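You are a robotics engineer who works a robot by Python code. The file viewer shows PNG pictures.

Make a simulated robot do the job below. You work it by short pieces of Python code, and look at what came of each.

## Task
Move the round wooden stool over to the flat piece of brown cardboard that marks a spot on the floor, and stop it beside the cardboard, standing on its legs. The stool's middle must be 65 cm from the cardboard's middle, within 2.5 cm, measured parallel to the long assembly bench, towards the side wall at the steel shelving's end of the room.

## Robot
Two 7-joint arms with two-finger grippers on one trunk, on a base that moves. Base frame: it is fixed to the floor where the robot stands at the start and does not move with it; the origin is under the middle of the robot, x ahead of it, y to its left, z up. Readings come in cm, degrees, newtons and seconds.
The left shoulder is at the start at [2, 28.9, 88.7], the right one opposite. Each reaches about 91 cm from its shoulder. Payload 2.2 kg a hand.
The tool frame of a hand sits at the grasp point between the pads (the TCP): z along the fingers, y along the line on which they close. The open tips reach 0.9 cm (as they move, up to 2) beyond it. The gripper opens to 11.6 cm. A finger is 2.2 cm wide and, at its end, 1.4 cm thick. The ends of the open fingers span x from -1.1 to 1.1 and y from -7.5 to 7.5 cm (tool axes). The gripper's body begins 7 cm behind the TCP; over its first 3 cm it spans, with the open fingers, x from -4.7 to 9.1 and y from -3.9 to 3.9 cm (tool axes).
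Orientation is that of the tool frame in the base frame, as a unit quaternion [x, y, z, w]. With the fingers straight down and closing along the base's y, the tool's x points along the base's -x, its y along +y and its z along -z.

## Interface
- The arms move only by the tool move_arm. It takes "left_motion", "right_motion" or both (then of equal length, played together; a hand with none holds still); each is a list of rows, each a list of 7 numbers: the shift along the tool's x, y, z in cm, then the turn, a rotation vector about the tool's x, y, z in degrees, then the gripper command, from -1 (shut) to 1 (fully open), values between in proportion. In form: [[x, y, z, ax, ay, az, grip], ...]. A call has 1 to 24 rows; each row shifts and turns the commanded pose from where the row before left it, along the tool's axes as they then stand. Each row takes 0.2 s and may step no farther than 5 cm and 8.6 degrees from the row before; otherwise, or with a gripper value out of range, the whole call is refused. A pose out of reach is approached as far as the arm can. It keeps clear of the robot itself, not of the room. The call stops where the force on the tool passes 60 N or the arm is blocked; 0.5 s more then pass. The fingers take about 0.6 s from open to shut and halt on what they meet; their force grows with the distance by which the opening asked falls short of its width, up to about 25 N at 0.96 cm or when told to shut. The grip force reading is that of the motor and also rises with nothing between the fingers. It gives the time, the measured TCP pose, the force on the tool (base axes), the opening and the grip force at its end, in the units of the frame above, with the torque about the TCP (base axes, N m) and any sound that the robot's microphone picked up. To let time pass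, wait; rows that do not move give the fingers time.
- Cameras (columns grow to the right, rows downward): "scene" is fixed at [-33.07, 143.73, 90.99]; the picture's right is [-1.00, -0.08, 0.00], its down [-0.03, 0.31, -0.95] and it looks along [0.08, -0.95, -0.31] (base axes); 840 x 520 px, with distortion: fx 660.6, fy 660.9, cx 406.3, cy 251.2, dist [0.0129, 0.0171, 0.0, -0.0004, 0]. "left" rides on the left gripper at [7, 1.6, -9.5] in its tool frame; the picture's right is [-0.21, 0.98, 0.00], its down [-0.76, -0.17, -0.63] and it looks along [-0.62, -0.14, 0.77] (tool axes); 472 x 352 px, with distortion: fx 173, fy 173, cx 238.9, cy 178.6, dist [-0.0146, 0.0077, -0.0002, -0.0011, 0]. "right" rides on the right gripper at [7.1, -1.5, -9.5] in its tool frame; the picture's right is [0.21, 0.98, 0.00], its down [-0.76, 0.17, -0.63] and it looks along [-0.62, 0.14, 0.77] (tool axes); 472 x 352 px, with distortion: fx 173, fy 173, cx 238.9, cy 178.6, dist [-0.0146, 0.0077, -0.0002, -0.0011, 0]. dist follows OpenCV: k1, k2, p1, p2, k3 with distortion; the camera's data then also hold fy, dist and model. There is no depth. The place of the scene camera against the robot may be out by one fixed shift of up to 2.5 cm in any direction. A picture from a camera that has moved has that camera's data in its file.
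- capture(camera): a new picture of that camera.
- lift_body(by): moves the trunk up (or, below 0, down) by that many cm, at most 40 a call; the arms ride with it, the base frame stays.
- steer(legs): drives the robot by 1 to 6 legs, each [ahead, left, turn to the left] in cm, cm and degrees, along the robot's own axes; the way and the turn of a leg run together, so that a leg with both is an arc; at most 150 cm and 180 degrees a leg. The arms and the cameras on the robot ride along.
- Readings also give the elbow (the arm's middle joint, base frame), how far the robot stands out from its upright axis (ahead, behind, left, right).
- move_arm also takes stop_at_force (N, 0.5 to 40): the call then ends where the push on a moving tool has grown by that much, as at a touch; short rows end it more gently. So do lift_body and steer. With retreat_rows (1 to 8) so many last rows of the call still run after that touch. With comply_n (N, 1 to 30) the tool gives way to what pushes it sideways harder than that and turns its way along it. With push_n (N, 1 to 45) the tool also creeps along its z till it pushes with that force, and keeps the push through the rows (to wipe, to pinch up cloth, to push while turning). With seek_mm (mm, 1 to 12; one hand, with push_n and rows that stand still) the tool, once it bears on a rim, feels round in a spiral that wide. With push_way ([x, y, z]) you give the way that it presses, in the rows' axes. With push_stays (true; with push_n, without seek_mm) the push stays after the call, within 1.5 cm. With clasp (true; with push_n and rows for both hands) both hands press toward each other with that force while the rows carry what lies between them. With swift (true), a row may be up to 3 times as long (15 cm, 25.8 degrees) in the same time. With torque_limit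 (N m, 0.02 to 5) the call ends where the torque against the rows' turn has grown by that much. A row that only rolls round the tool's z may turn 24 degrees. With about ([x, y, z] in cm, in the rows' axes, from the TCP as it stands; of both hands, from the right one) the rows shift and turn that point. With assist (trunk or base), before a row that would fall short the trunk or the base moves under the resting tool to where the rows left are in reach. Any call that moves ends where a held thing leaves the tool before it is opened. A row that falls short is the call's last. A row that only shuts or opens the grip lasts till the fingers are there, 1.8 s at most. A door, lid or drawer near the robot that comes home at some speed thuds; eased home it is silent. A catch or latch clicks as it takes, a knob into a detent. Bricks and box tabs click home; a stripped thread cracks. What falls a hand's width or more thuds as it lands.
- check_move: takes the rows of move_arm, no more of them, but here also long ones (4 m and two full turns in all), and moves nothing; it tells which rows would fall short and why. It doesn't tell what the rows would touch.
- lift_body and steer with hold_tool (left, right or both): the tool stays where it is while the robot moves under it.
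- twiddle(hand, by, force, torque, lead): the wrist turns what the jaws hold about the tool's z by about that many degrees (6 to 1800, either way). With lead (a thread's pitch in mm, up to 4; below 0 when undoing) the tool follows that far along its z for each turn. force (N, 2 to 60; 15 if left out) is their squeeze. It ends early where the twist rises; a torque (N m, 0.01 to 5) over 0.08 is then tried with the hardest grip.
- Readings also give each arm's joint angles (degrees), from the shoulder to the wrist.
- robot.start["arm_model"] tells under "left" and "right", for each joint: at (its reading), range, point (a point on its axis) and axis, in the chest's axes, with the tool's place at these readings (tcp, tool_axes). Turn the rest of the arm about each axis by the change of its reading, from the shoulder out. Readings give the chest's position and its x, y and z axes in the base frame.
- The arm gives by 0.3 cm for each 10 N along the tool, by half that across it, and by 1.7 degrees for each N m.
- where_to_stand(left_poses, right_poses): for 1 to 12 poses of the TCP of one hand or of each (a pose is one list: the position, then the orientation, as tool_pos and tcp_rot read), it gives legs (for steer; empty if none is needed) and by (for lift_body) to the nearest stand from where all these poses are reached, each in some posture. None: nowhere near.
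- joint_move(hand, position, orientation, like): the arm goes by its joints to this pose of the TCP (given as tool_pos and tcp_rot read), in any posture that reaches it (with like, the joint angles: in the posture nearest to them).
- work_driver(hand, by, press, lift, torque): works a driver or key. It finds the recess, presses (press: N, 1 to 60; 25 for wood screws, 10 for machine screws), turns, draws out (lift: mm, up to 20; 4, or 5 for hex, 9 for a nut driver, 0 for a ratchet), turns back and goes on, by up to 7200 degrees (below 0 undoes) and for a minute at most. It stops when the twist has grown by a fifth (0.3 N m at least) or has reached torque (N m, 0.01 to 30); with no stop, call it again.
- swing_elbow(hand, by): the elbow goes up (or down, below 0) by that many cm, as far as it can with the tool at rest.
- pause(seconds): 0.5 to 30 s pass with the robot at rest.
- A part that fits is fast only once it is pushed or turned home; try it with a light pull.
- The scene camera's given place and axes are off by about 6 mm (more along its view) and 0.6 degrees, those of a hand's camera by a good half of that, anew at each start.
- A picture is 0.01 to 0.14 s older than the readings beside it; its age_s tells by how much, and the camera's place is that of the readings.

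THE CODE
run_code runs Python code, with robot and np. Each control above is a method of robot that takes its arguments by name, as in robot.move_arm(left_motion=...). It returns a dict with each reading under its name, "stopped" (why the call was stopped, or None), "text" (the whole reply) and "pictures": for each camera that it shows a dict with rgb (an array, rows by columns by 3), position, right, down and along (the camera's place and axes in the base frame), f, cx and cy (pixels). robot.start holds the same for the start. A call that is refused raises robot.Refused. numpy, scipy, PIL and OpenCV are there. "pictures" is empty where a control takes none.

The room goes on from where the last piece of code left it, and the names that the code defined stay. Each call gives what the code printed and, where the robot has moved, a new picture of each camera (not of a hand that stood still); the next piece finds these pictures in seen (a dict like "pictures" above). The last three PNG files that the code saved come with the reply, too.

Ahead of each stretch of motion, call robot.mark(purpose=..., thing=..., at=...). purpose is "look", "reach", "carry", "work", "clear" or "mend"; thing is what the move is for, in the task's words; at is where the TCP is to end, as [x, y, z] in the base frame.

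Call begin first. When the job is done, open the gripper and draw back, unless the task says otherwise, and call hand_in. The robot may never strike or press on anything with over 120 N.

Request:
begin()

```text
The code runs in /workdir/runs/start0.
time: 0.0
left_tool_pos: [40.02, -1.51, 55.78]
left_tcp_rot: [0.0, 1.0, 0.001, 0.0]
left_contact_force: [0.8, -0.4, -1.2]
left_wrist_torque: [-0.02, 0.02, 0.01]
left_finger_gap: 11.44
left_finger_force: 0.0
left_joint angles: [102.8, 1.0, 57.0, 100.0, 98.6, 56.0, -87.3]
left_elbow: [37.73, 26.81, 95.01]
right_tool_pos: [31.51, -35.37, 54.51]
right_tcp_rot: [0.0, 1.0, 0.001, -0.001]
right_contact_force: [0.4, -0.2, 0.6]
right_wrist_torque: [0.0, -0.02, 0.01]
right_finger_gap: 11.43
right_finger_force: 0.1
right_joint angles: [130.2, 12.4, -6.5, 135.0, 26.0, 6.7, -39.5]
right_elbow: [30.95, -36.74, 109.38]
trunk travel left (down, up): [-3.1, 45.9]
robot x, y, heading: [-0.24, -0.28, 0.2]
stands out: [46.7, 31.0, 35.7, 43.3]
chest position: [0.42, -0.16, 88.7]
chest axes: [[1.0, 0.0, -0.004], [0.0, 1.0, 0.0019], [0.004, -0.0019, 1.0]]
at 0 s; pictures: scene, right, left
```

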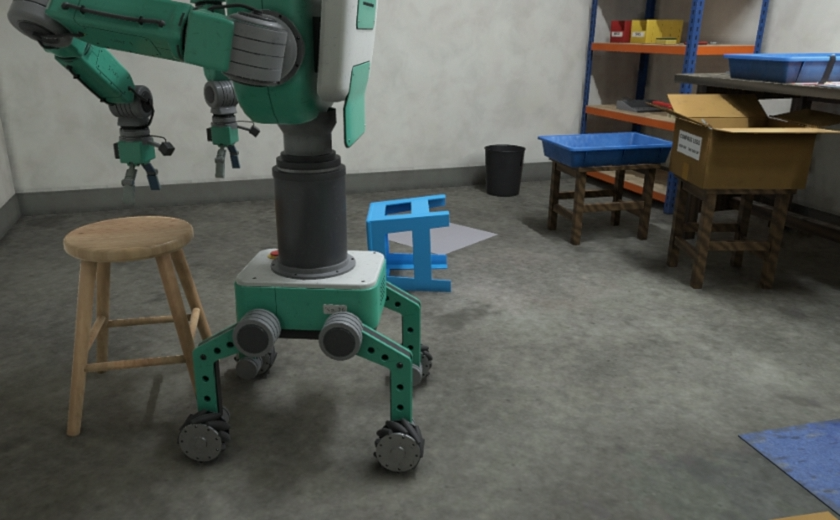

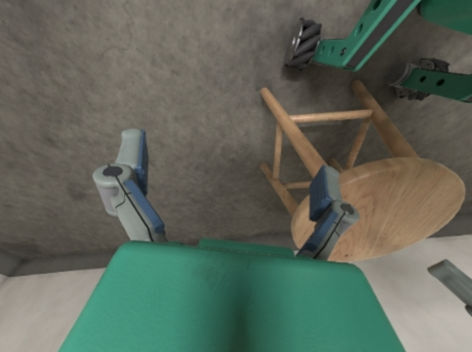

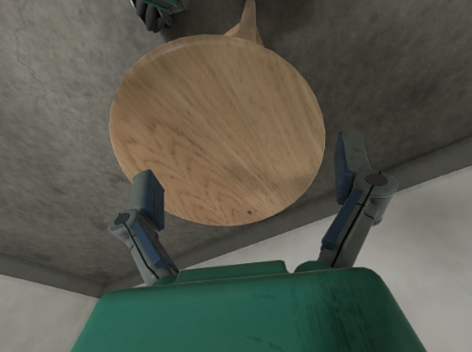

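```python
from PIL import Image
import cv2, json
s=robot.start
print(s.keys())
print(s['text'] if 'text' in s else '')
print(s['arm_model'])
for k,p in s['pictures'].items():
    print(k,{a:b for a,b in p.items() if a!='rgb'})
    Image.fromarray(p['rgb']).resize((p['rgb'].shape[1]*2,p['rgb'].shape[0]*2),Image.LANCZOS).save(k+'_0.png')
```

```text
dict_keys(['stopped', 'text', 'time', 'left_tool_pos', 'left_tcp_rot', 'left_contact_force', 'left_wrist_torque', 'left_finger_gap', 'left_finger_force', 'left_joint angles', 'left_elbow', 'right_tool_pos', 'right_tcp_rot', 'right_contact_force', 'right_wrist_torque', 'right_finger_gap', 'right_finger_force', 'right_joint angles', 'right_elbow', 'trunk travel left (down, up)', 'robot x, y, heading', 'stands out', 'chest position', 'chest axes', 'pictures', 'arm_model'])
time: 0.0
left_tool_pos: [40.02, -1.51, 55.78]
left_tcp_rot: [0.0, 1.0, 0.001, 0.0]
left_contact_force: [0.8, -0.4, -1.2]
left_wrist_torque: [-0.02, 0.02, 0.01]
left_finger_gap: 11.44
left_finger_force: 0.0
left_joint angles: [102.8, 1.0, 57.0, 100.0, 98.6, 56.0, -87.3]
left_elbow: [37.73, 26.81, 95.01]
right_tool_pos: [31.51, -35.37, 54.51]
right_tcp_rot: [0.0, 1.0, 0.001, -0.001]
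right_contact_force: [0.4, -0.2, 0.6]
right_wrist_torque: [0.0, -0.02, 0.01]
right_finger_gap: 11.43
right_finger_force: 0.1
right_joint angles: [130.2, 12.4, -6.5, 135.0, 26.0, 6.7, -39.5]
right_elbow: [30.95, -36.74, 109.38]
trunk travel left (down, up): [-3.1, 45.9]
robot x, y, heading: [-0.24, -0.28, 0.2]
stands out: [46.7, 31.0, 35.7, 43.3]
chest position: [0.42, -0.16, 88.7]
chest axes: [[1.0, 0.0, -0.004], [0.0, 1.0, 0.0019], [0.004, -0.0019, 1.0]]
{'left': {'at': [102.83, 0.96, 56.97, 99.98, 98.57, 55.99, -87.32], 'range': [[-66.0, 170.0], [-23.0, 147.0], [-147.0, 147.0], [2.0, 144.0], [-164.0, 164.0], [-115.0, 115.0], [-172.0, 172.0]], 'point': [[1.65, 21.73, 0.07], [1.65, 29.02, 0.06], [12.28, 29.21, 2.52], [37.53, 27.02, 6.64], [40.23, 17.7, 1.05], [39.46, -1.25, -11.68], [39.5, -1.27, -17.18]], 'axis': [[0.0, -1.0, 0.0019], [-0.226, 0.0018, 0.9741], [-0.974, -0.0172, -0.2259], [0.1806, 0.5434, -0.8198], [0.0341, 0.8296, 0.5574], [0.9989, -0.0462, 0.0077], [-0.0076, 0.0027, 1.0]], 'slides': [False, False, False, False, False, False, False], 'tcp': [39.61, -1.31, -32.44], 'tool_axes': [[-1.0, -0.0005, -0.0076], [-0.0005, 1.0, -0.0027], [0.0076, -0.0027, -1.0]]}, 'right': {'at': [130.25, 12.39, -6.51, 135.04, 26.01, 6.7, -39.51], 'range': [[-66.0, 170.0], [-23.0, 147.0], [-147.0, 147.0], [2.0, 144.0], [-164.0, 164.0], [-115.0, 115.0], [-172.0, 172.0]], 'point': [[1.65, -21.4, 0.15], [1.65, -28.69, 0.16], [9.76, -31.02, 7.09], [30.65, -36.81, 20.84], [32.78, -36.76, 9.85], [30.88, -35.12, -12.86], [30.92, -35.13, -18.36]], 'axis': [[0.0, -1.0, 0.0019], [0.6491, -0.0014, -0.7607], [0.743, -0.2134, 0.6344], [0.2358, 0.9705, 0.0504], [-0.0831, 0.0717, -0.994], [-0.6365, -0.7713, -0.0025], [0.007, -0.0026, -1.0]], 'slides': [False, False, False, False, False, False,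 False], 'tcp': [31.03, -35.17, -33.62], 'tool_axes': [[-1.0, 0.0004, -0.007], [0.0004, 1.0, -0.0026], [0.007, -0.0026, -1.0]]}}
scene {'position': array([-33.07, 143.73,  90.99]), 'right': array([-0.9965, -0.0835,  0.    ]), 'down': array([-0.0262,  0.3126, -0.9495]), 'along': array([ 0.0793, -0.9462, -0.3137]), 'f': 660.6, 'cx': 406.3, 'cy': 251.2, 'fy': 660.9, 'dist': array([ 0.0129,  0.0171,  0.    , -0.0004,  0.    ]), 'model': 'radial', 'age_s': 0.038}
right {'position': array([ 24.3 , -36.81,  64.04]), 'right': array([-0.2151,  0.9766,  0.0014]), 'down': array([0.7572, 0.1658, 0.6319]), 'along': array([ 0.6168,  0.137 , -0.7751]), 'f': 173.0, 'cx': 238.9, 'cy': 178.6, 'fy': 173.0, 'dist': array([-0.0146,  0.0077, -0.0002, -0.0011,  0.    ]), 'model': 'radial', 'age_s': 0.036}
left {'position': array([32.81,  0.18, 65.34]), 'right': array([ 0.2136,  0.9769, -0.0011]), 'down': array([ 0.7569, -0.1648,  0.6324]), 'along': array([ 0.6176, -0.1358, -0.7747]), 'f': 173.0, 'cx': 238.9, 'cy': 178.6, 'fy': 173.0, 'dist': array([-0.0146,  0.0077, -0.0002, -0.0011,  0.    ]), 'model': 'radial', 'age_s': 0.037}
at 0 s; pictures: scene_0.png, right_0.png, left_0.png
```

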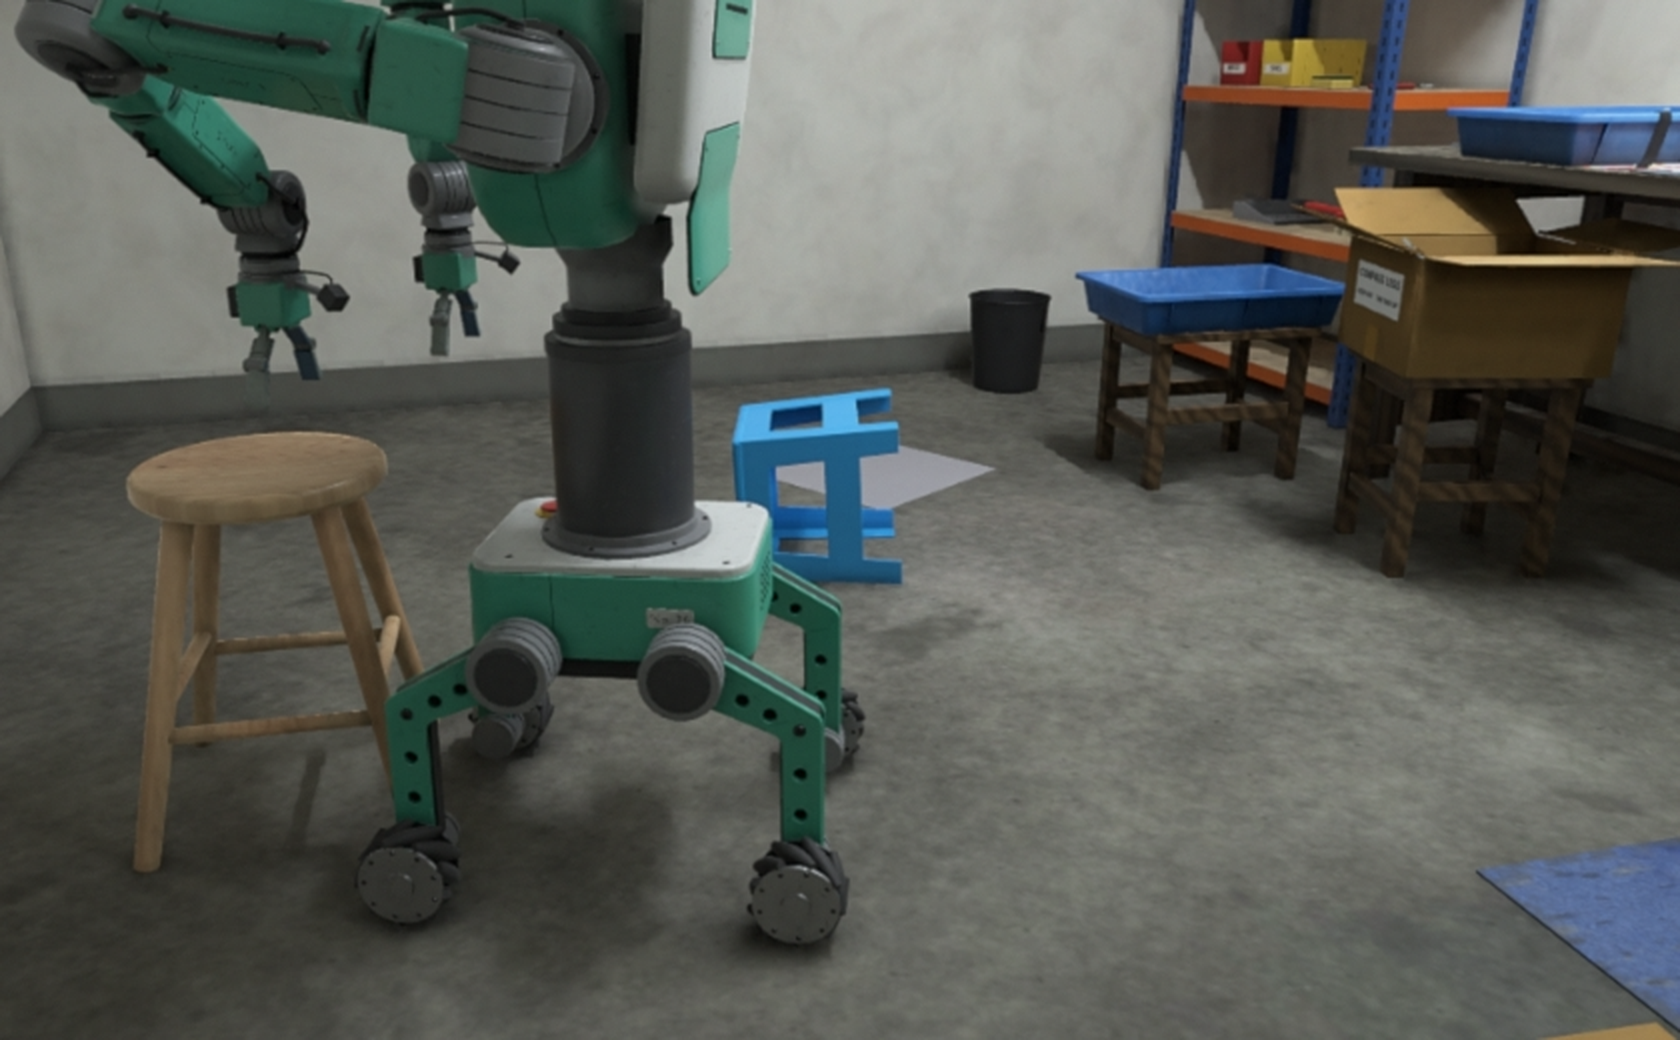

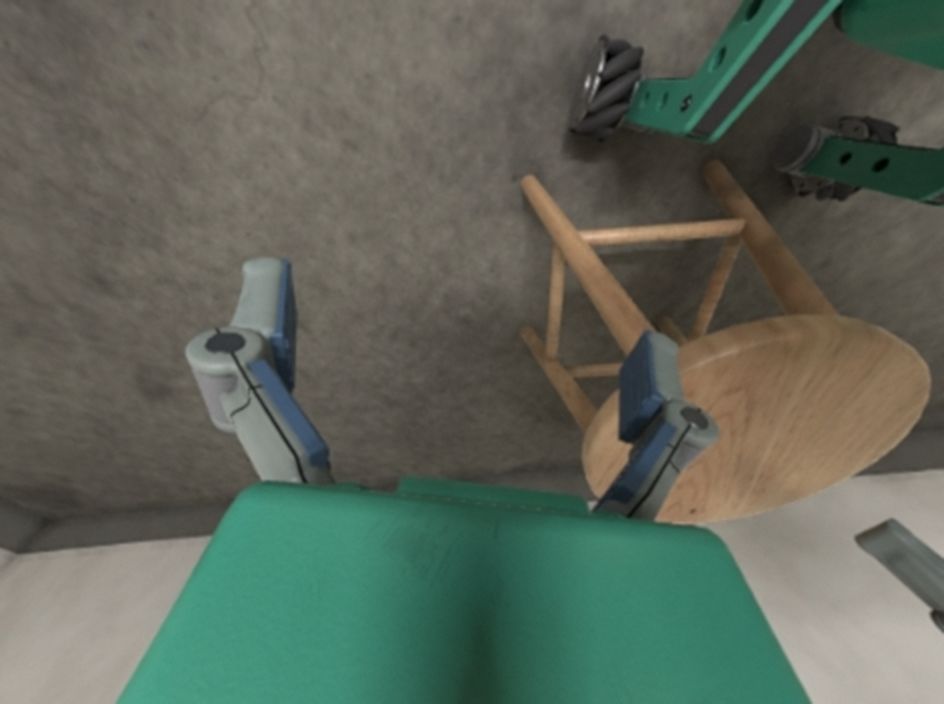

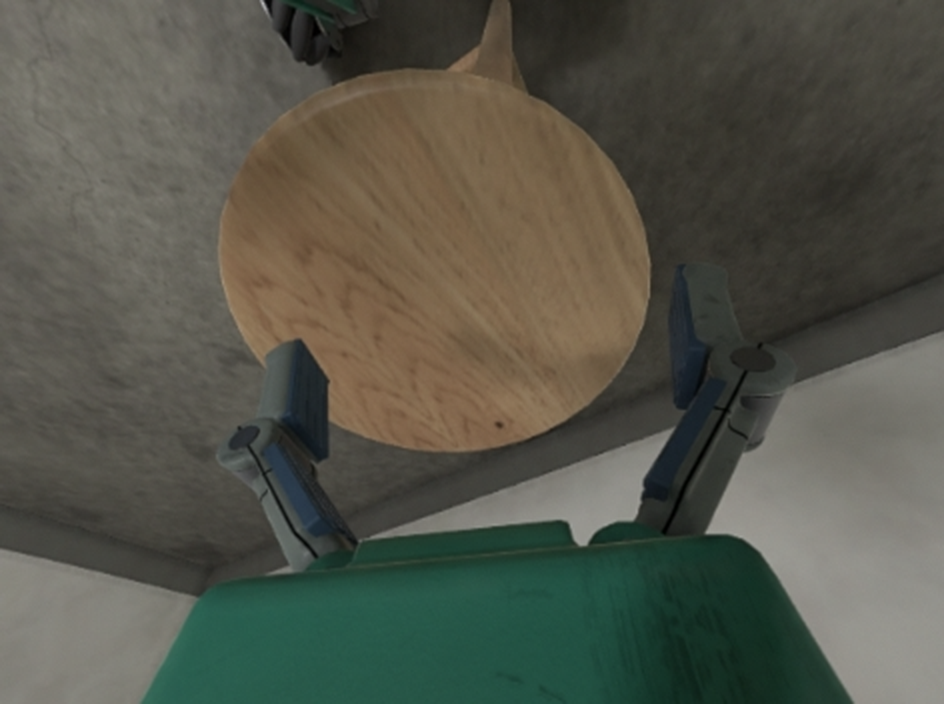

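```python
np.set_printoptions(precision=2,suppress=True)
from scipy.spatial.transform import Rotation as Rot
def K(p): return np.array([[p['f'],0,p['cx']],[0,p.get('fy',p['f']),p['cy']],[0,0,1.]])
def ray(p,u,v):
    n=cv2.undistortPoints(np.array([[[u,v]]],float),K(p),np.array(p['dist'],float))[0,0]
    d=n[0]*np.array(p['right'])+n[1]*np.array(p['down'])+np.array(p['along'])
    return d/np.linalg.norm(d)
def onz(p,u,v,z=0):
    d=ray(p,u,v); o=np.array(p['position'],float)
    return o+d*(z-o[2])/d[2]
def proj(p,P):
    P=np.atleast_2d(np.array(P,float))-np.array(p['position'])
    R=np.array([p['right'],p['down'],p['along']])
    q=P@R.T
    uv,_=cv2.projectPoints(q.reshape(-1,1,3),np.zeros(3),np.zeros(3),K(p),np.array(p['dist'],float))
    return uv.reshape(-1,2)
def tri(obs):
    A=np.zeros((3,3));b=np.zeros(3)
    for p,u,v in obs:
        d=ray(p,u,v);M=np.eye(3)-np.outer(d,d);A+=M;b+=M@np.array(p['position'])
    return np.linalg.solve(A,b)
def crop(p,x0,y0,x1,y1,k,name,gain=1):
    im=p['rgb'] if isinstance(p,dict) else p
    a=np.clip(im[y0:y1,x0:x1].astype(float)*gain,0,255).astype(np.uint8)
    Image.fromarray(a).resize(((x1-x0)*k,(y1-y0)*k),Image.BICUBIC).save(name)
P0=s['pictures'];S=P0['scene'];L0=P0['left'];R0=P0['right']
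for n,(u,v) in dict(bluecorner=(739,435),blue2=(839,419),blue3=(835,511),brown=(828,512),brown2=(775,519),grey=(497,234),grey2=(448,254),grey3=(450,223),
   wallcorner=(22,214),wall1=(270,198),wall2=(350,194),wall3=(480,185),wall4=(545,181),frontwall=(0,238),bin=(503,195),shelfleg=(669,213),
   bluestool1=(450,291),bluestool2=(400,291),st1=(577,243),st2=(642,238),st3=(552,229),st4=(697,288),st5=(767,287),st6=(672,266),
   stoolfoot=(73,434),stoolfoot2=(102,372),wheelFL=(202,461),wheelRL=(398,471)).items():
    print(n,onz(S,u,v))
crop(S,560,0,840,300,4,'a.png',1.6)
crop(S,700,400,840,520,6,'b.png')
crop(S,40,190,280,450,4,'c.png')
```

```text
bluecorner [-100.51    1.38    0.  ]
blue2 [-127.59   -8.09    0.  ]
blue3 [-109.07   26.62    0.  ]
brown [-107.54   27.07    0.  ]
brown2 [-96.24  30.22   0.  ]
grey [ -50.96 -160.35    0.  ]
grey2 [ -28.41 -128.37    0.  ]
grey3 [ -28.24 -177.7     0.  ]
wallcorner [ 196.12 -175.88    0.  ]
wall1 [  76.89 -222.07    0.  ]
wall2 [  32.35 -235.93    0.  ]
wall3 [ -45.24 -267.      0.  ]
wall4 [ -87.36 -282.32    0.  ]
frontwall [ 179.19 -134.42    0.  ]
bin [ -58.19 -240.96    0.  ]
shelfleg [-143.64 -206.74    0.  ]
bluestool1 [-30.17 -85.15   0.  ]
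bluestool2 [-11.67 -83.59   0.  ]
st1 [ -86.63 -149.09    0.  ]
st2 [-118.02 -159.45    0.  ]
st3 [ -78.11 -171.1     0.  ]
st4 [-122.34  -96.02    0.  ]
st5 [-148.69  -99.34    0.  ]
st6 [-120.35 -120.54    0.  ]
stoolfoot [57.43 14.14  0.  ]
stoolfoot2 [ 66.32 -15.45  -0.  ]
wheelFL [22.95 22.    0.  ]
wheelRL [-21.05  22.01   0.  ]
at 0 s; pictures: a.png, b.png, c.png
```

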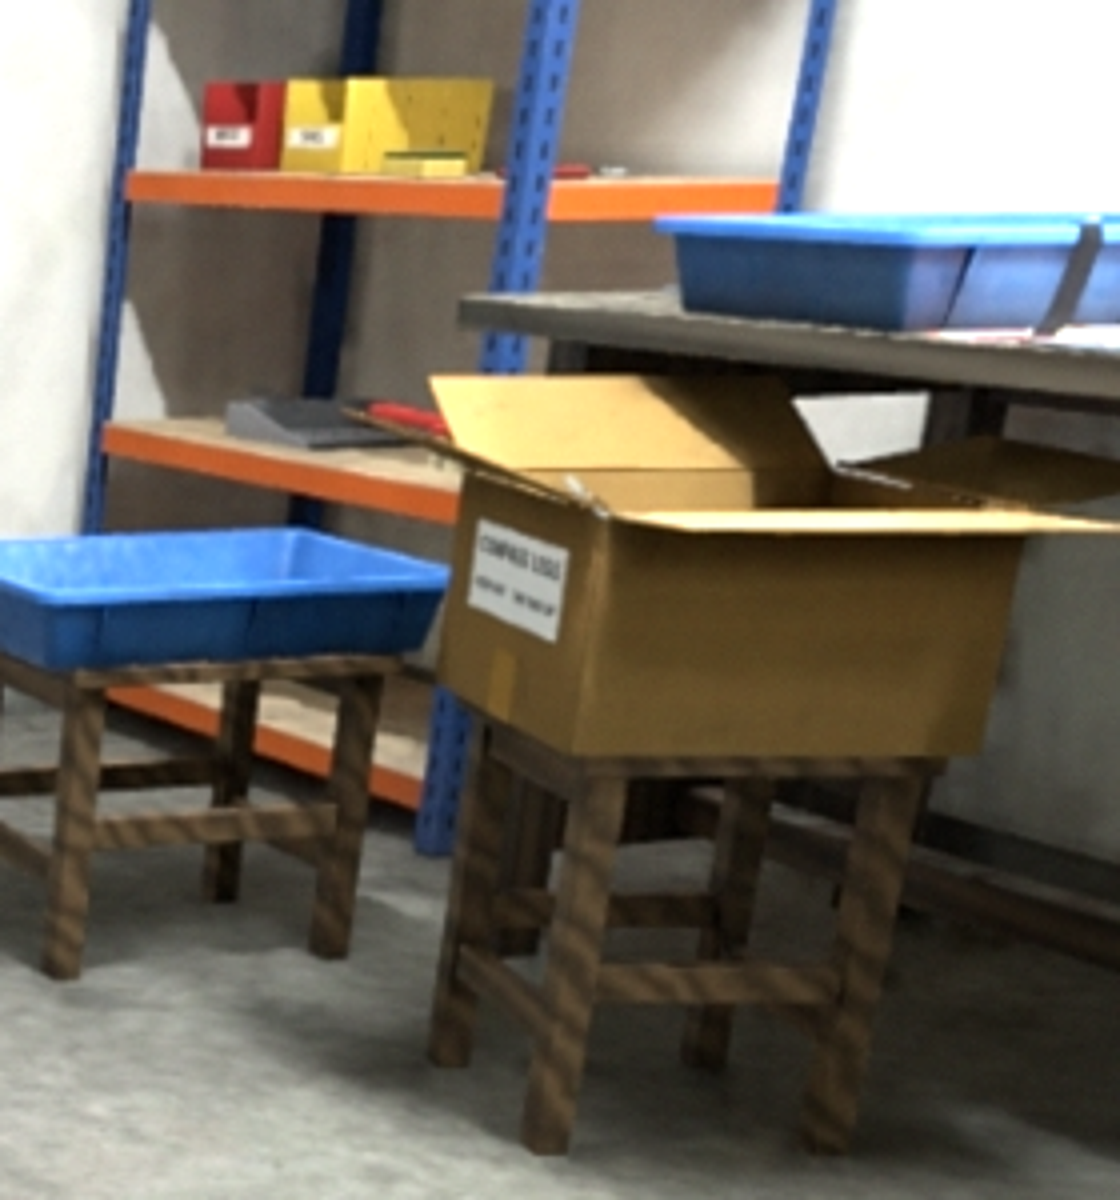

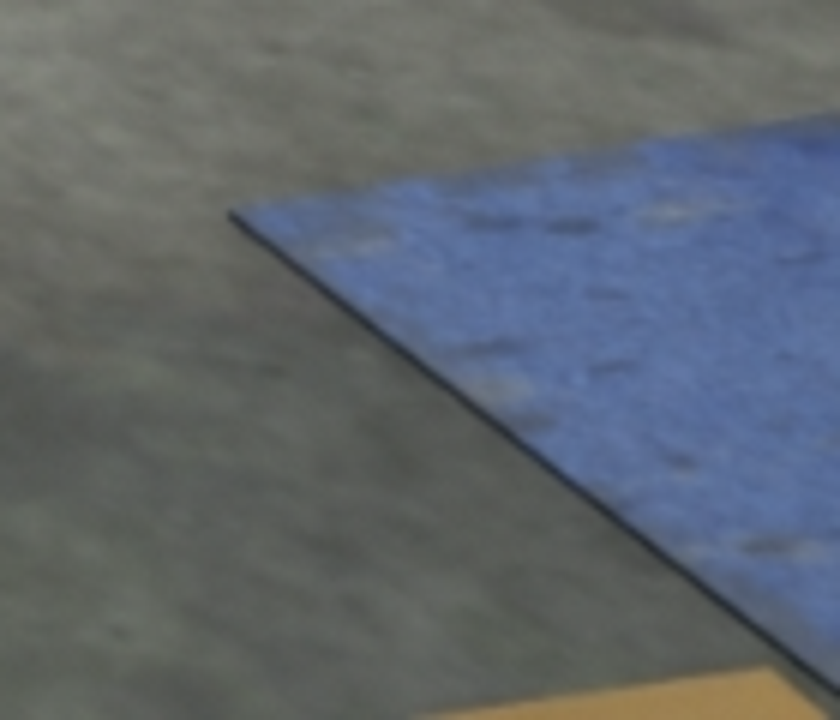

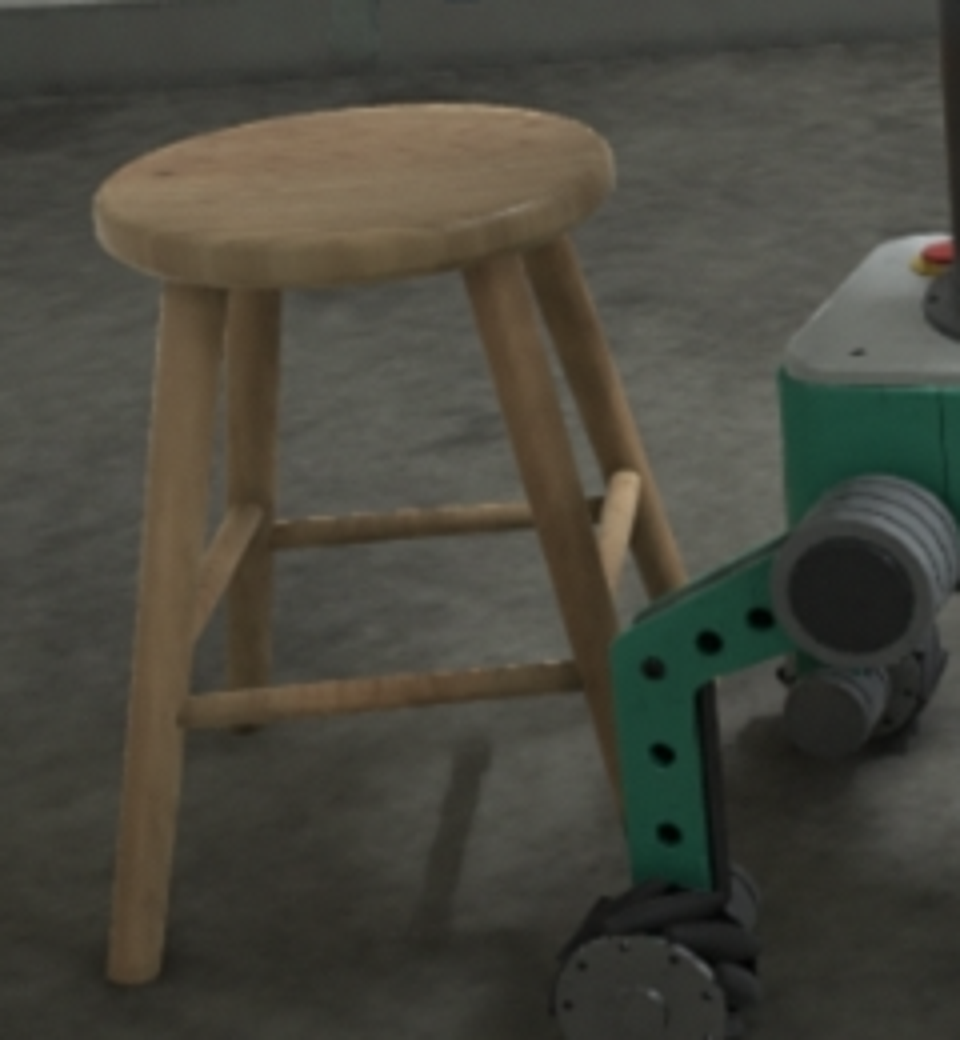

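```python
def topview(p,x0,x1,y0,y1,res,z=0):
    xs=np.arange(x0,x1,res);ys=np.arange(y1,y0,-res)
    X,Y=np.meshgrid(xs,ys);P=np.stack([X,Y,np.full_like(X,z)],-1).reshape(-1,3).astype(float)
    q=(P-np.array(p['position']))@np.array([p['right'],p['down'],p['along']]).T
    uv=proj(p,P)
    bad=(q[:,2]<1)|(np.hypot(q[:,0],q[:,1])>2.0*q[:,2])
    uv[bad]=-100
    m=uv.reshape(X.shape+(2,)).astype(np.float32)
    return cv2.remap(p['rgb'],m[...,0],m[...,1],cv2.INTER_LINEAR)
def grid(im,x0,x1,y0,y1,res,step=50):
    im=im.copy()
    for x in range(int(np.ceil(x0/step))*step,int(x1),step):
        c=int((x-x0)/res);cv2.line(im,(c,0),(c,im.shape[0]),(255,255,0),1);cv2.putText(im,str(x),(c+2,12),0,0.4,(255,255,0))
    for y in range(int(np.ceil(y0/step))*step,int(y1),step):
        r=int((y1-y)/res);cv2.line(im,(0,r),(im.shape[1],r),(255,255,0),1);cv2.putText(im,str(y),(2,r-2),0,0.4,(255,255,0))
    return im
ims=[grid(topview(p,-200,200,-200,200,0.8),-200,200,-200,200,0.8) for p in (S,L0,R0)]
Image.fromarray(np.hstack(ims)).save('a.png')
crop(R0,240,60,472,280,5,'b.png',1.3)
crop(L0,95,0,340,240,4,'c.png',1.3)
```

```text
at 0 s; pictures: a.png, b.png, c.png
```

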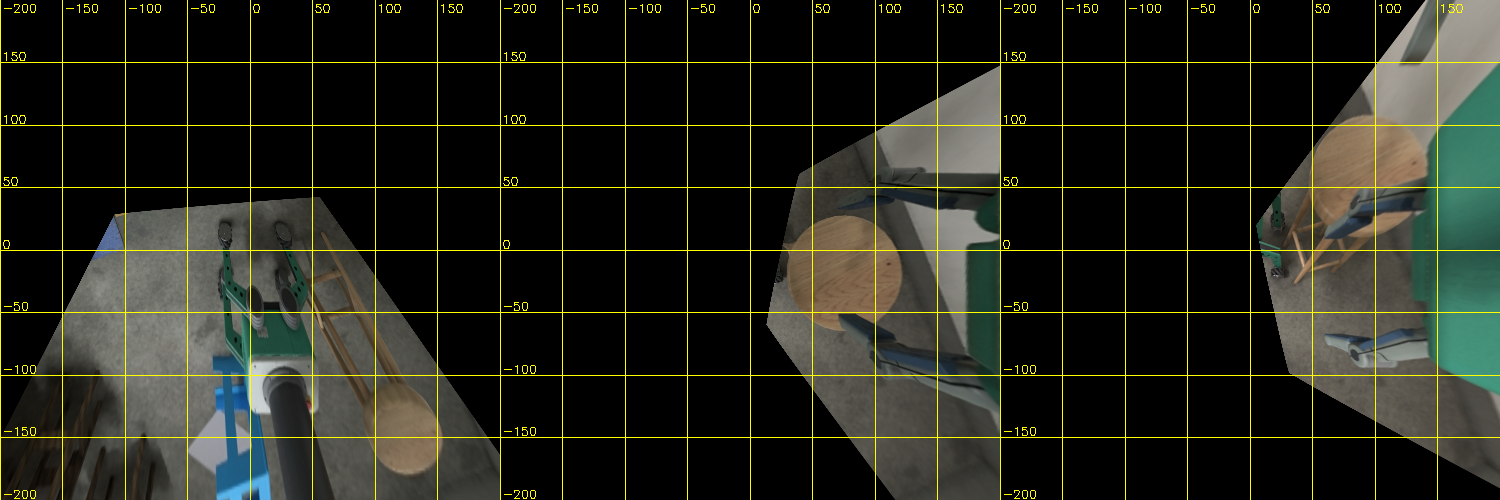

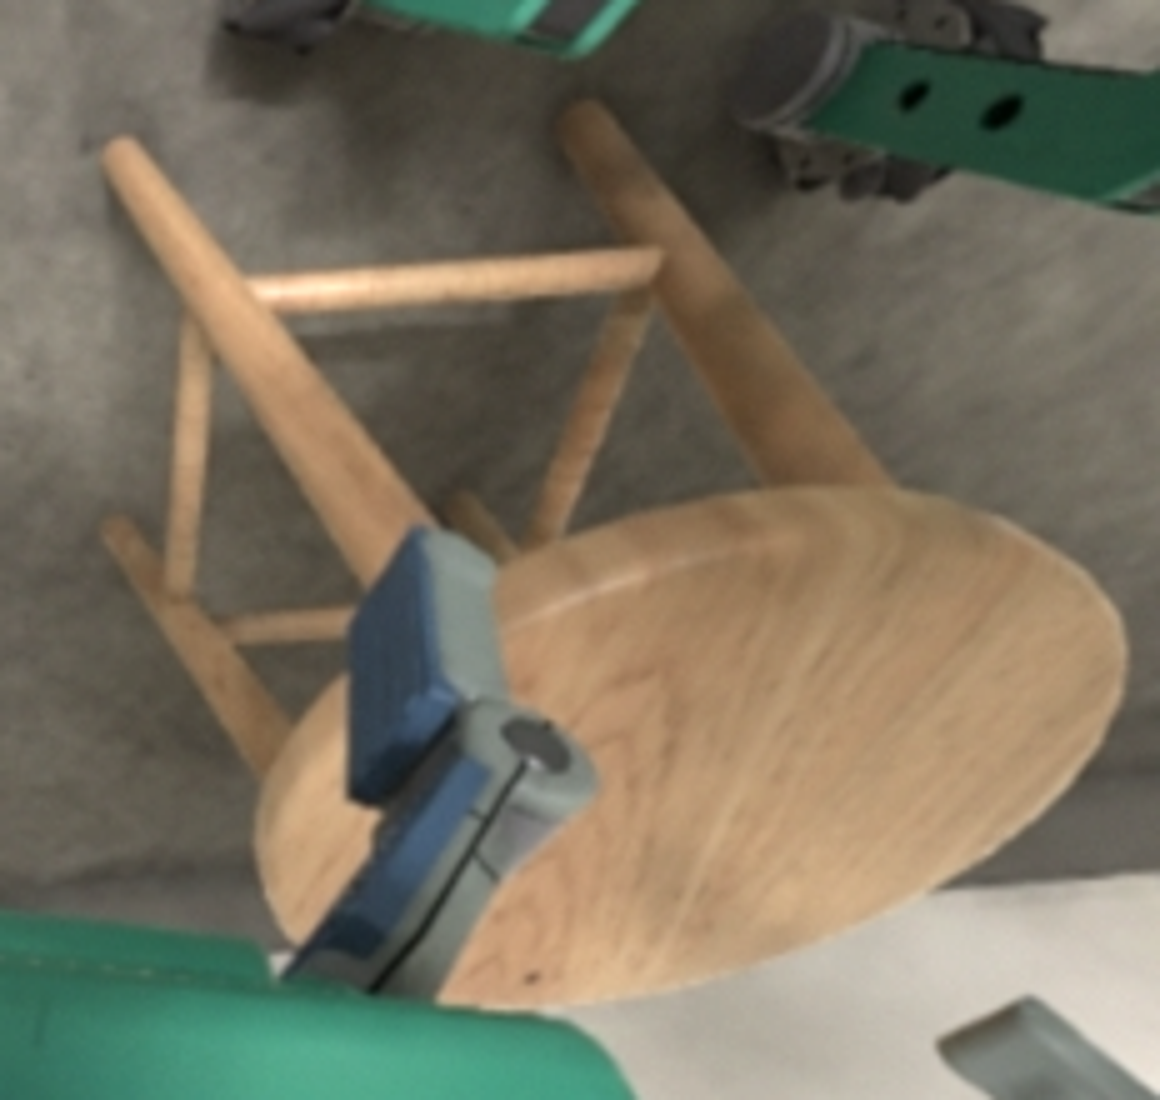

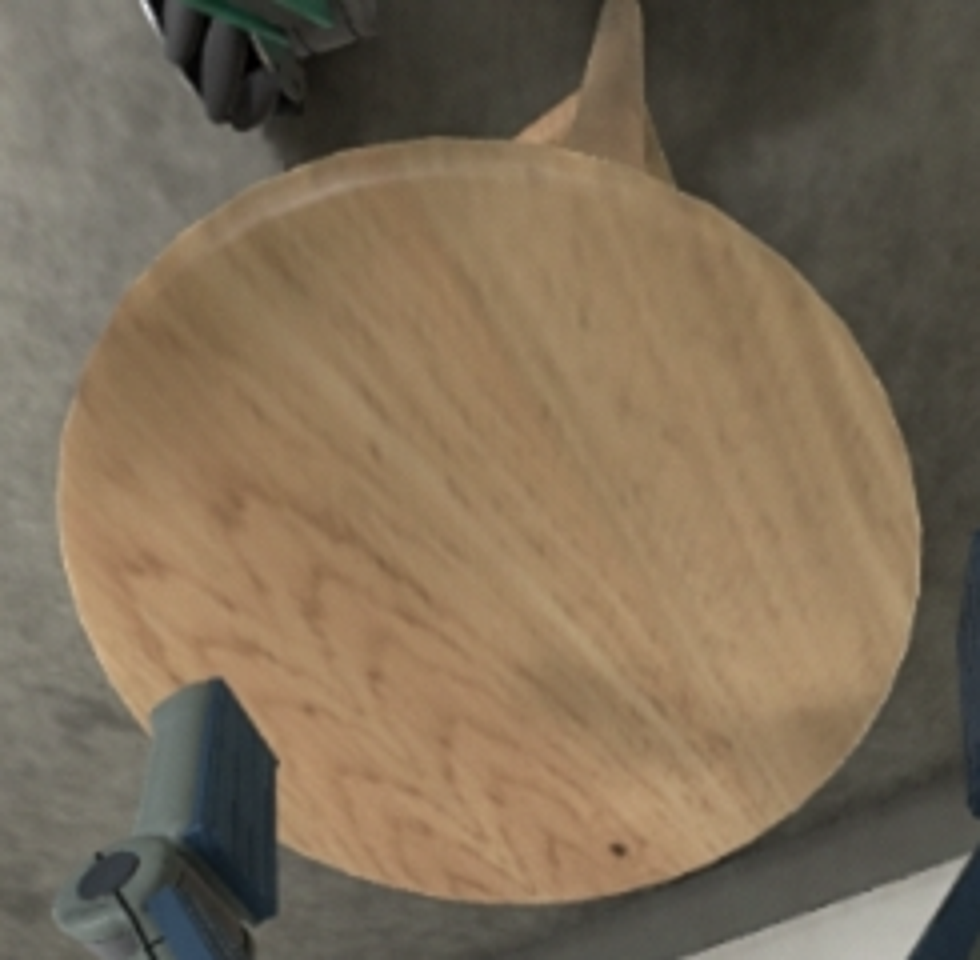

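```python
from scipy.optimize import least_squares
from scipy.spatial import ConvexHull
def unc(pts,x0,y0,k): return (np.array(pts,float)+0.5)/k-0.5+[x0,y0]
print('knot',tri([(L0,*unc([618,849],95,0,4)),(R0,*unc([532,977],240,60,5))]),tri([(L0,*unc([618,849],95,0,4)),(S,*unc([165,174],40,190,4))]))
for q in [(120,158),(583,125),(118,535),(465,510)]: print('foot',onz(R0,*unc(q,240,60,5)))
print(onz(S,*unc((134,972),40,190,4)),onz(S,*unc((247,724),40,190,4)))
def seat_hull(p,cx,cy,zt,r,th,b=0.6):
    a=np.linspace(0,2*np.pi,120,endpoint=False)
    rings=[(r-b,zt),(r-0.3*b,zt-0.3*b),(r,zt-b),(r,zt-th+b),(r-0.3*b,zt-th+0.3*b),(r-b,zt-th)]
    P=np.vstack([np.c_[cx+rr*np.cos(a),cy+rr*np.sin(a),np.full_like(a,z)] for rr,z in rings])
    uv=proj(p,P);return ConvexHull(uv),uv
def sd(h,pts): return (pts@h.equations[:,:2].T+h.equations[:,2]).max(1)
oL=unc([(58,510),(75,400),(130,290),(250,190),(440,137),(600,157),(780,260),(880,390),(921,540),(895,690),(800,808),(680,878),(520,905),(380,888),(290,850),(130,715),(80,610)],95,0,4)
oR=unc([(256,840),(285,735),(330,685),(520,558),(650,512),(800,485),(950,502),(1070,560),(1127,660),(1090,760),(1000,848),(860,930),(700,983),(550,1005),(285,930)],240,60,5)
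oS=unc([(94,215),(130,166),(250,122),(430,103),(560,116),(614,165),(585,218),(450,268),(330,287),(140,270)],40,190,4)
def res(x,use=(1,1,1)):
    return np.concatenate([w*sd(seat_hull(p,*x)[0],o) for p,o,w in zip((L0,R0,S),(oL,oR,oS),use)])
for use in [(1,1,0),(1,1,1)]:
    r=least_squares(res,[46,-5,45,14,3.3],args=(use,));print(r.x,np.abs(r.fun).max(),res(r.x)[-10:])
# front wall line
for p,pts in ((L0,[(330,166),(471,133),(420,150),(190,245),(110,283)]),(R0,[(25,260),(100,252),(200,241),(270,234),(465,213)])):
    print([onz(p,*q) for q in pts])
```

```text
knot [57.85 -3.35 44.05] [58.18 -3.32 44.43]
foot [ 36.11 -25.51   0.  ]
foot [27.44  4.04  0.  ]
foot [ 66.07 -16.26   0.  ]
foot [56.82 13.13  0.  ]
[57.72 13.59  0.  ] [ 66.91 -16.2    0.  ]
[46.86 -5.87 43.97 15.28  1.85] 3.1615193526811254 [ 0.05  2.4   3.5   2.84  1.45 -4.73 -2.1   0.09  1.11  0.21]
[46.86 -5.86 44.08 15.24  1.99] 4.724575537894026 [ 0.04  2.06  3.12  2.48  1.13 -4.72 -2.14  0.01  1.02  0.17]
[array([86.52, 31.47,  0.  ]), array([81.7, 85. ,  0. ]), array([86.  , 68.74,  0.  ]), array([137.2 , -58.36,   0.  ]), array([ 186.48, -161.78,    0.  ])]
[array([ 189.74, -169.05,    0.  ]), array([ 165.03, -110.07,    0.  ]), array([134.22, -39.49,   0.  ]), array([116.23,   4.21,   0.  ]), array([ 72.37, 107.2 ,   0.  ])]
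at 0 s; pictures: none, as the robot has not moved
```

```python
for use in [(1,1,0),(1,0,1),(0,1,1),(1,1,1)]:
    r=least_squares(res,[46,-5,45,14,3.3,0.8],args=(use,),loss='soft_l1');print(use,r.x);e=res(r.x);print(e[:17]);print(e[17:32]);print(e[32:])
x=r.x
def overlay(p,uvs,x0,y0,x1,y1,k,gain=1.3):
    a=np.clip(p['rgb'][y0:y1,x0:x1].astype(float)*gain,0,255).astype(np.uint8)
    a=cv2.resize(a,None,fx=k,fy=k,interpolation=cv2.INTER_CUBIC)
    for u,v in uvs: cv2.circle(a,(int(round((u-x0+.5)*k-.5)),int(round((v-y0+.5)*k-.5))),2,(255,0,0),-1)
    return a
for p,box,n in ((L0,(95,0,340,240,4),'a'),(R0,(240,60,472,280,4),'b'),(S,(40,190,220,290,6),'c')):
    h,uv=seat_hull(p,*x);Image.fromarray(overlay(p,uv[h.vertices],*box)).save(n+'.png')
```

```text
(1, 1, 0) [46.99 -5.94 44.09 15.47  2.12  1.05]
[ 0.78  0.19  0.13 -0.25  0.41  0.56 -0.23 -0.15  0.87  1.58  0.12  0.1
 -0.12  0.76  0.38  0.75 -0.22]
[-3.86 -0.52 -0.46  0.55  0.56  0.84 -0.91 -3.22 -1.84 -0.48  0.15  0.31
 -0.51 -1.3  -3.9 ]
[-0.55  2.13  3.18  2.58  1.41 -4.59 -1.98  0.01  0.97  0.02]
(1, 0, 1) [46.8  -5.82 44.93 15.27  3.23  1.68]
[ 1.02  0.2   0.13 -0.3   0.27  0.33 -0.57 -0.55  0.46  1.19 -0.63 -0.78
 -1.04 -0.14 -0.47  0.16 -0.47]
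[-1.67  1.36  1.17  1.67  1.59  1.84 -0.1  -3.57 -4.64 -4.26 -3.18 -2.61
 -2.91 -3.1  -2.74]
[ 0.23  0.81  1.15  0.46 -0.26 -4.75 -1.94 -0.29  0.72  0.64]
(0, 1, 1) [46.76 -6.02 44.57 14.91  3.17  1.36]
[2.88 2.83 3.37 3.69 4.94 5.32 4.78 4.66 5.14 4.93 2.3  1.53 0.81 1.49
 1.09 1.74 1.23]
[-1.62  0.31 -0.14  0.26  0.41  1.23  0.6  -0.25  0.01 -0.32 -0.16 -0.11
 -0.84 -1.32 -1.51]
[ 2.69  2.44  2.46  1.62  0.75 -3.68 -2.87 -1.29 -0.21  0.42]
(1, 1, 1) [46.94 -5.94 44.29 15.42  2.46  1.23]
[ 0.79  0.27  0.19 -0.2   0.48  0.68 -0.03  0.1   1.15  1.72  0.1  -0.01
 -0.29  0.56  0.18  0.57 -0.34]
[-3.47 -0.38 -0.41  0.47  0.48  0.84 -0.77 -3.18 -2.26 -1.17 -0.49 -0.26
 -1.   -1.67 -3.6 ]
[-0.18  1.85  2.7   2.07  1.01 -4.59 -2.19 -0.31  0.67 -0.02]
at 0 s; pictures: a.png, b.png, c.png
```

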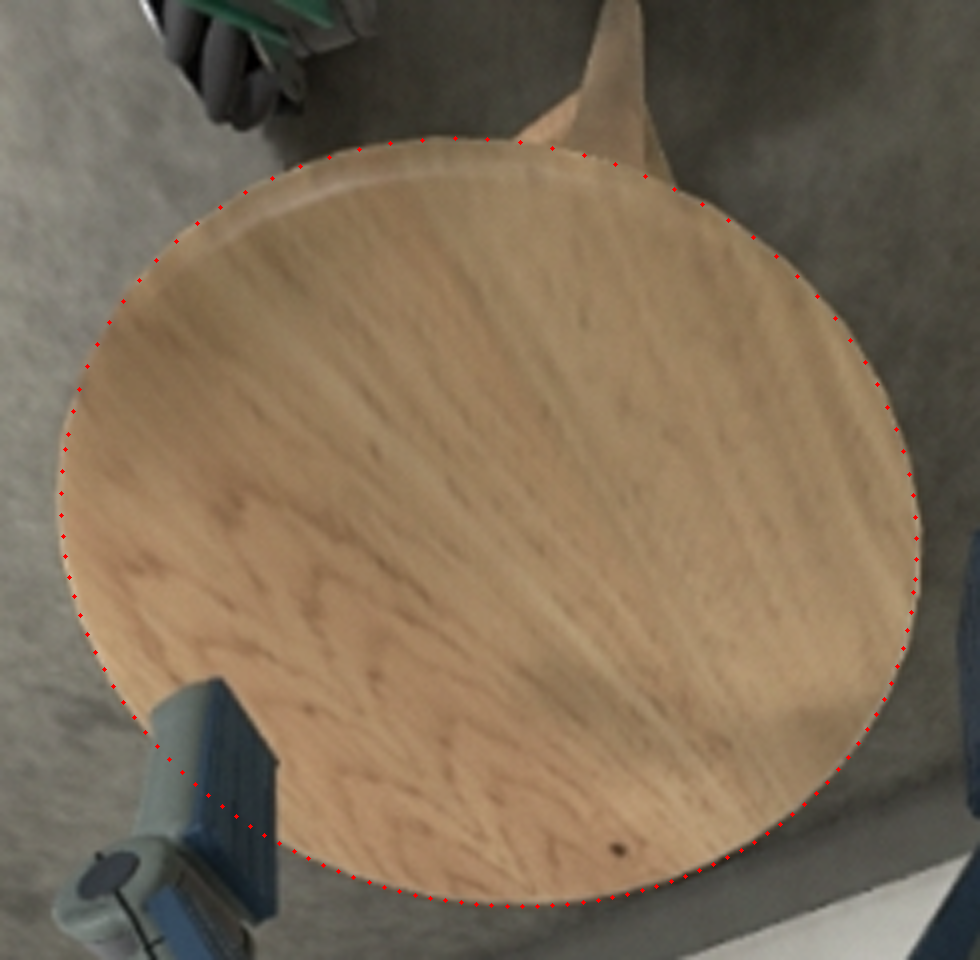

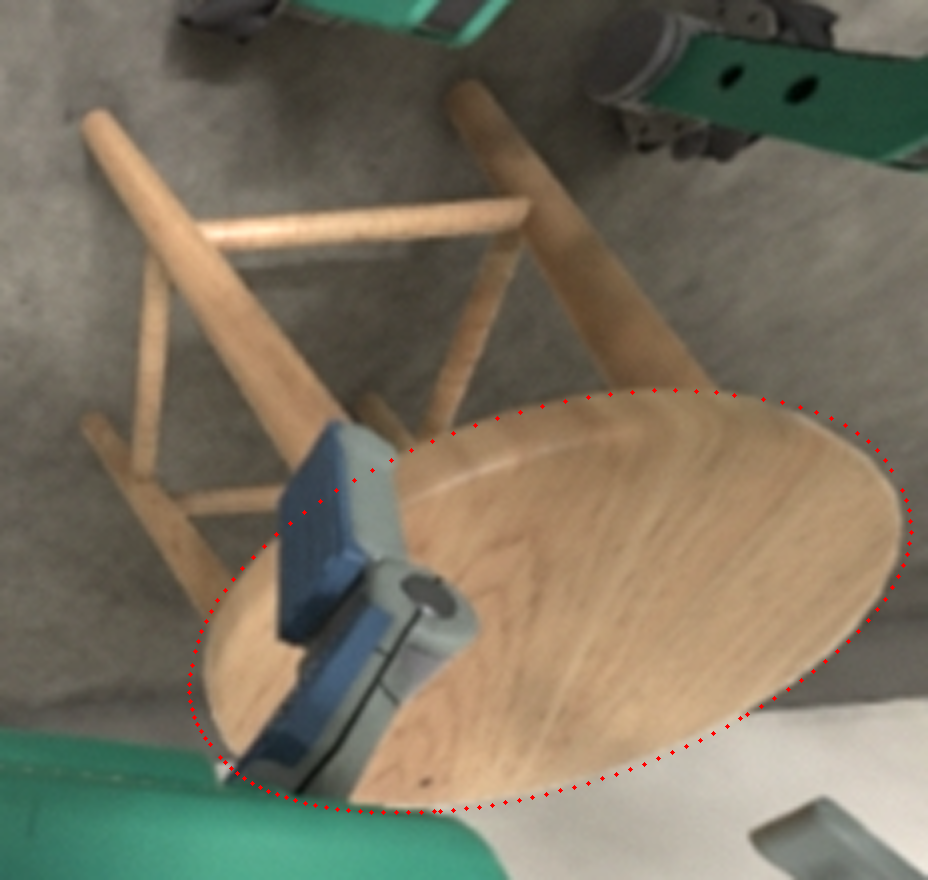

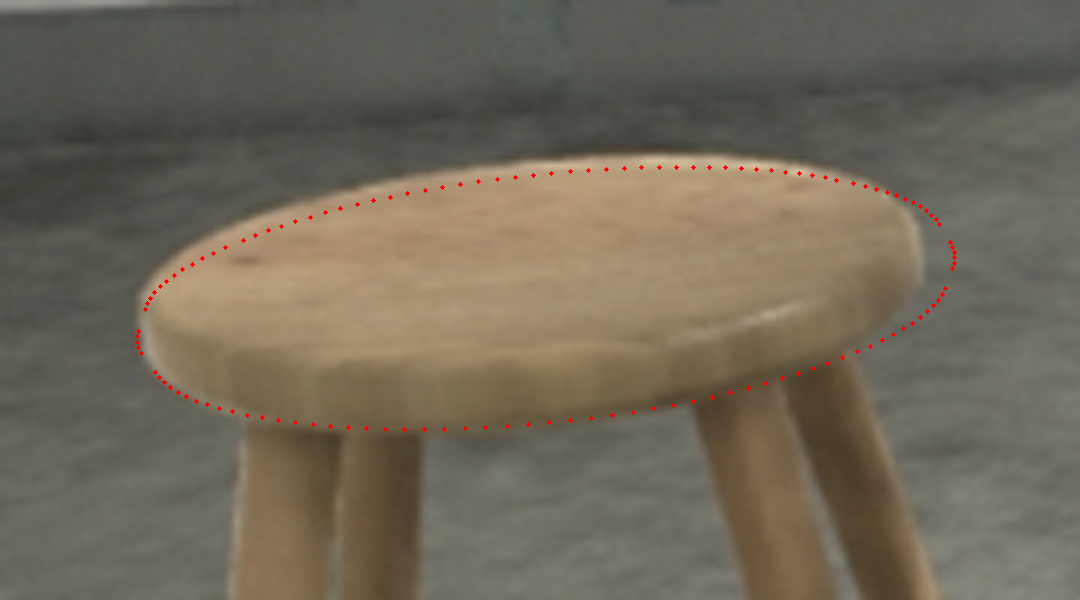

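```python
def adj(p,d):
    # d: shift (cm) and turn (deg) in the camera's own axes
    R=np.array([p['right'],p['down'],p['along']]).T
    R2=R@Rot.from_rotvec(np.radians(d[3:6])).as_matrix()
    q=dict(p);q['position']=np.array(p['position'])+R@np.array(d[:3]);q['right'],q['down'],q['along']=R2.T
    return q
fR=unc([(120,158),(583,125),(118,535),(465,510)],240,60,5);fS=unc([(134,972),(247,724)],40,190,4)
def res2(x):
    cams=[adj(L0,x[6:12]),adj(R0,x[12:18]),adj(S,x[18:24])]
    e=[sd(seat_hull(p,*x[:6])[0],o)/0.4 for p,o in zip(cams,(oL,oR,oS))]
    f=lambda a:[x[0]+x[24]*np.cos(np.radians(x[25]+a)),x[1]+x[24]*np.sin(np.radians(x[25]+a)),0]
    e.append((proj(cams[1],[f(270),f(180),f(0),f(90)])-fR).ravel()/0.8)
    e.append((proj(cams[2],[f(90),f(0)])-fS).ravel()/0.8)
    kn=[x[26],x[27],x[2]]
    for c,o in zip(cams,(unc([618,849],95,0,4),unc([532,977],240,60,5),unc([165,174],40,190,4))): e.append((proj(c,kn)[0]-o)/0.4)
    e+= [x[6:12]/0.25,x[12:18]/0.25,x[18:21]/1.2,x[21:24]/0.4]
    return np.concatenate(e)
r=least_squares(res2,np.r_[46.8,-6,45,14.7,3.3,0.8,np.zeros(18),22,-27.7,58,-3.3]);print(r.x[:6],r.x[6:12],r.x[12:18],r.x[18:24],r.x[24:],np.sqrt((r.fun**2).mean()))
fit0=r.x
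def pose(st,h): return np.array(st[h+'_tool_pos'],float),Rot.from_quat(st[h+'_tcp_rot'])
def rows_from(p,R,poses,grips):
    out=[]
    for (q,Q),g in zip(poses,np.broadcast_to(grips,len(poses))):
        out.append([*map(float,R.inv().apply(q-p)),*map(float,(R.inv()*Q).as_rotvec(degrees=True)),float(g)]);p,R=q,Q
    return out
C=np.array([fit0[0],fit0[1],fit0[2]-fit0[4]/2]);ANG=94
def gpose(h,rad,C=C,ang=ANG):
    a=np.radians(ang);n=np.array([np.cos(a),np.sin(a),0]);fw=np.array([np.sin(a),-np.cos(a),0])
    if h=='right': n=-n
    z=-n;x=-fw;y=np.cross(z,x)
    return C+rad*n,Rot.from_matrix(np.array([x,y,z]).T)
sm=lambda t:t*t*(3-2*t)
def path(p0,R0_,p1,R1,ctrl,n):
    out=[];rv=(R0_.inv()*R1).as_rotvec()
    for i in range(1,n+1):
        t=sm(i/n);out.append(((1-t)**2*p0+2*t*(1-t)*ctrl+t*t*p1,R0_*Rot.from_rotvec(rv*t)))
    return out
N=18
pl,Rl=pose(s,'left');pr,Rr=pose(s,'right')
gl=gpose('left',19.5);gr=gpose('right',19.5)
PL=path(pl,Rl,*gl,np.array([43.5,21,54]),N);PR=path(pr,Rr,*gr,np.array([47,-34,45]),N)
hp=np.array([[x,y,z] for x in(-1.1,1.1) for y in(-8,-5.7,5.7,8) for z in (1,-3)]+[[x,y,-7] for x in(-4.7,9.1) for y in(-3.9,3.9)])
def clr(P):
    o=[]
    for q,Q in P:
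        w=Q.apply(hp)+q-C;o.append(np.hypot(np.maximum(np.hypot(w[:,0],w[:,1])-fit0[3],0),np.maximum(abs(w[:,2])-fit0[4]/2,0)).min())
    return np.array(o)
print(C,clr(PL),clr(PR))
rl=rows_from(pl,Rl,PL+[gpose('left',12.2)],1);rr=rows_from(pr,Rr,PR+[gpose('right',12.2)],1)
print(robot.check_move(left_motion=rl,right_motion=rr)['text'])
```

```text
[46.36 -5.63 44.61 14.63  2.75  0.55] [-0.04 -0.07  0.4   0.19  0.03  0.09] [ 0.14  0.11 -0.38 -0.03  0.2  -0.08] [ 0.26 -1.07  0.09 -0.45  0.22  0.05] [ 21.95 -27.99  57.2   -3.31] 0.9003375947428748
[46.36 -5.63 43.23] [10.04  9.63  9.04  8.53  8.01  7.82  7.94  8.19  8.41  8.5   8.4   7.98
  7.29  6.64  6.17  5.92  5.83  5.82] [14.06 13.59 12.9  12.11 11.32 10.59  9.98  9.51  9.13  8.54  8.01  7.53
  7.09  6.69  6.34  6.07  5.89  5.82]
left hand would fall short: row 13, 14, 15, 16, 17, 18, 19 (row 13: joint 3, 7 at its end (1 is at the shoulder); short by 0.8 cm and 4.0 degrees; another posture of the arm reaches the last pose; with assist the robot looks for a place from which the rows are in reach)
at 0 s; pictures: scene
```

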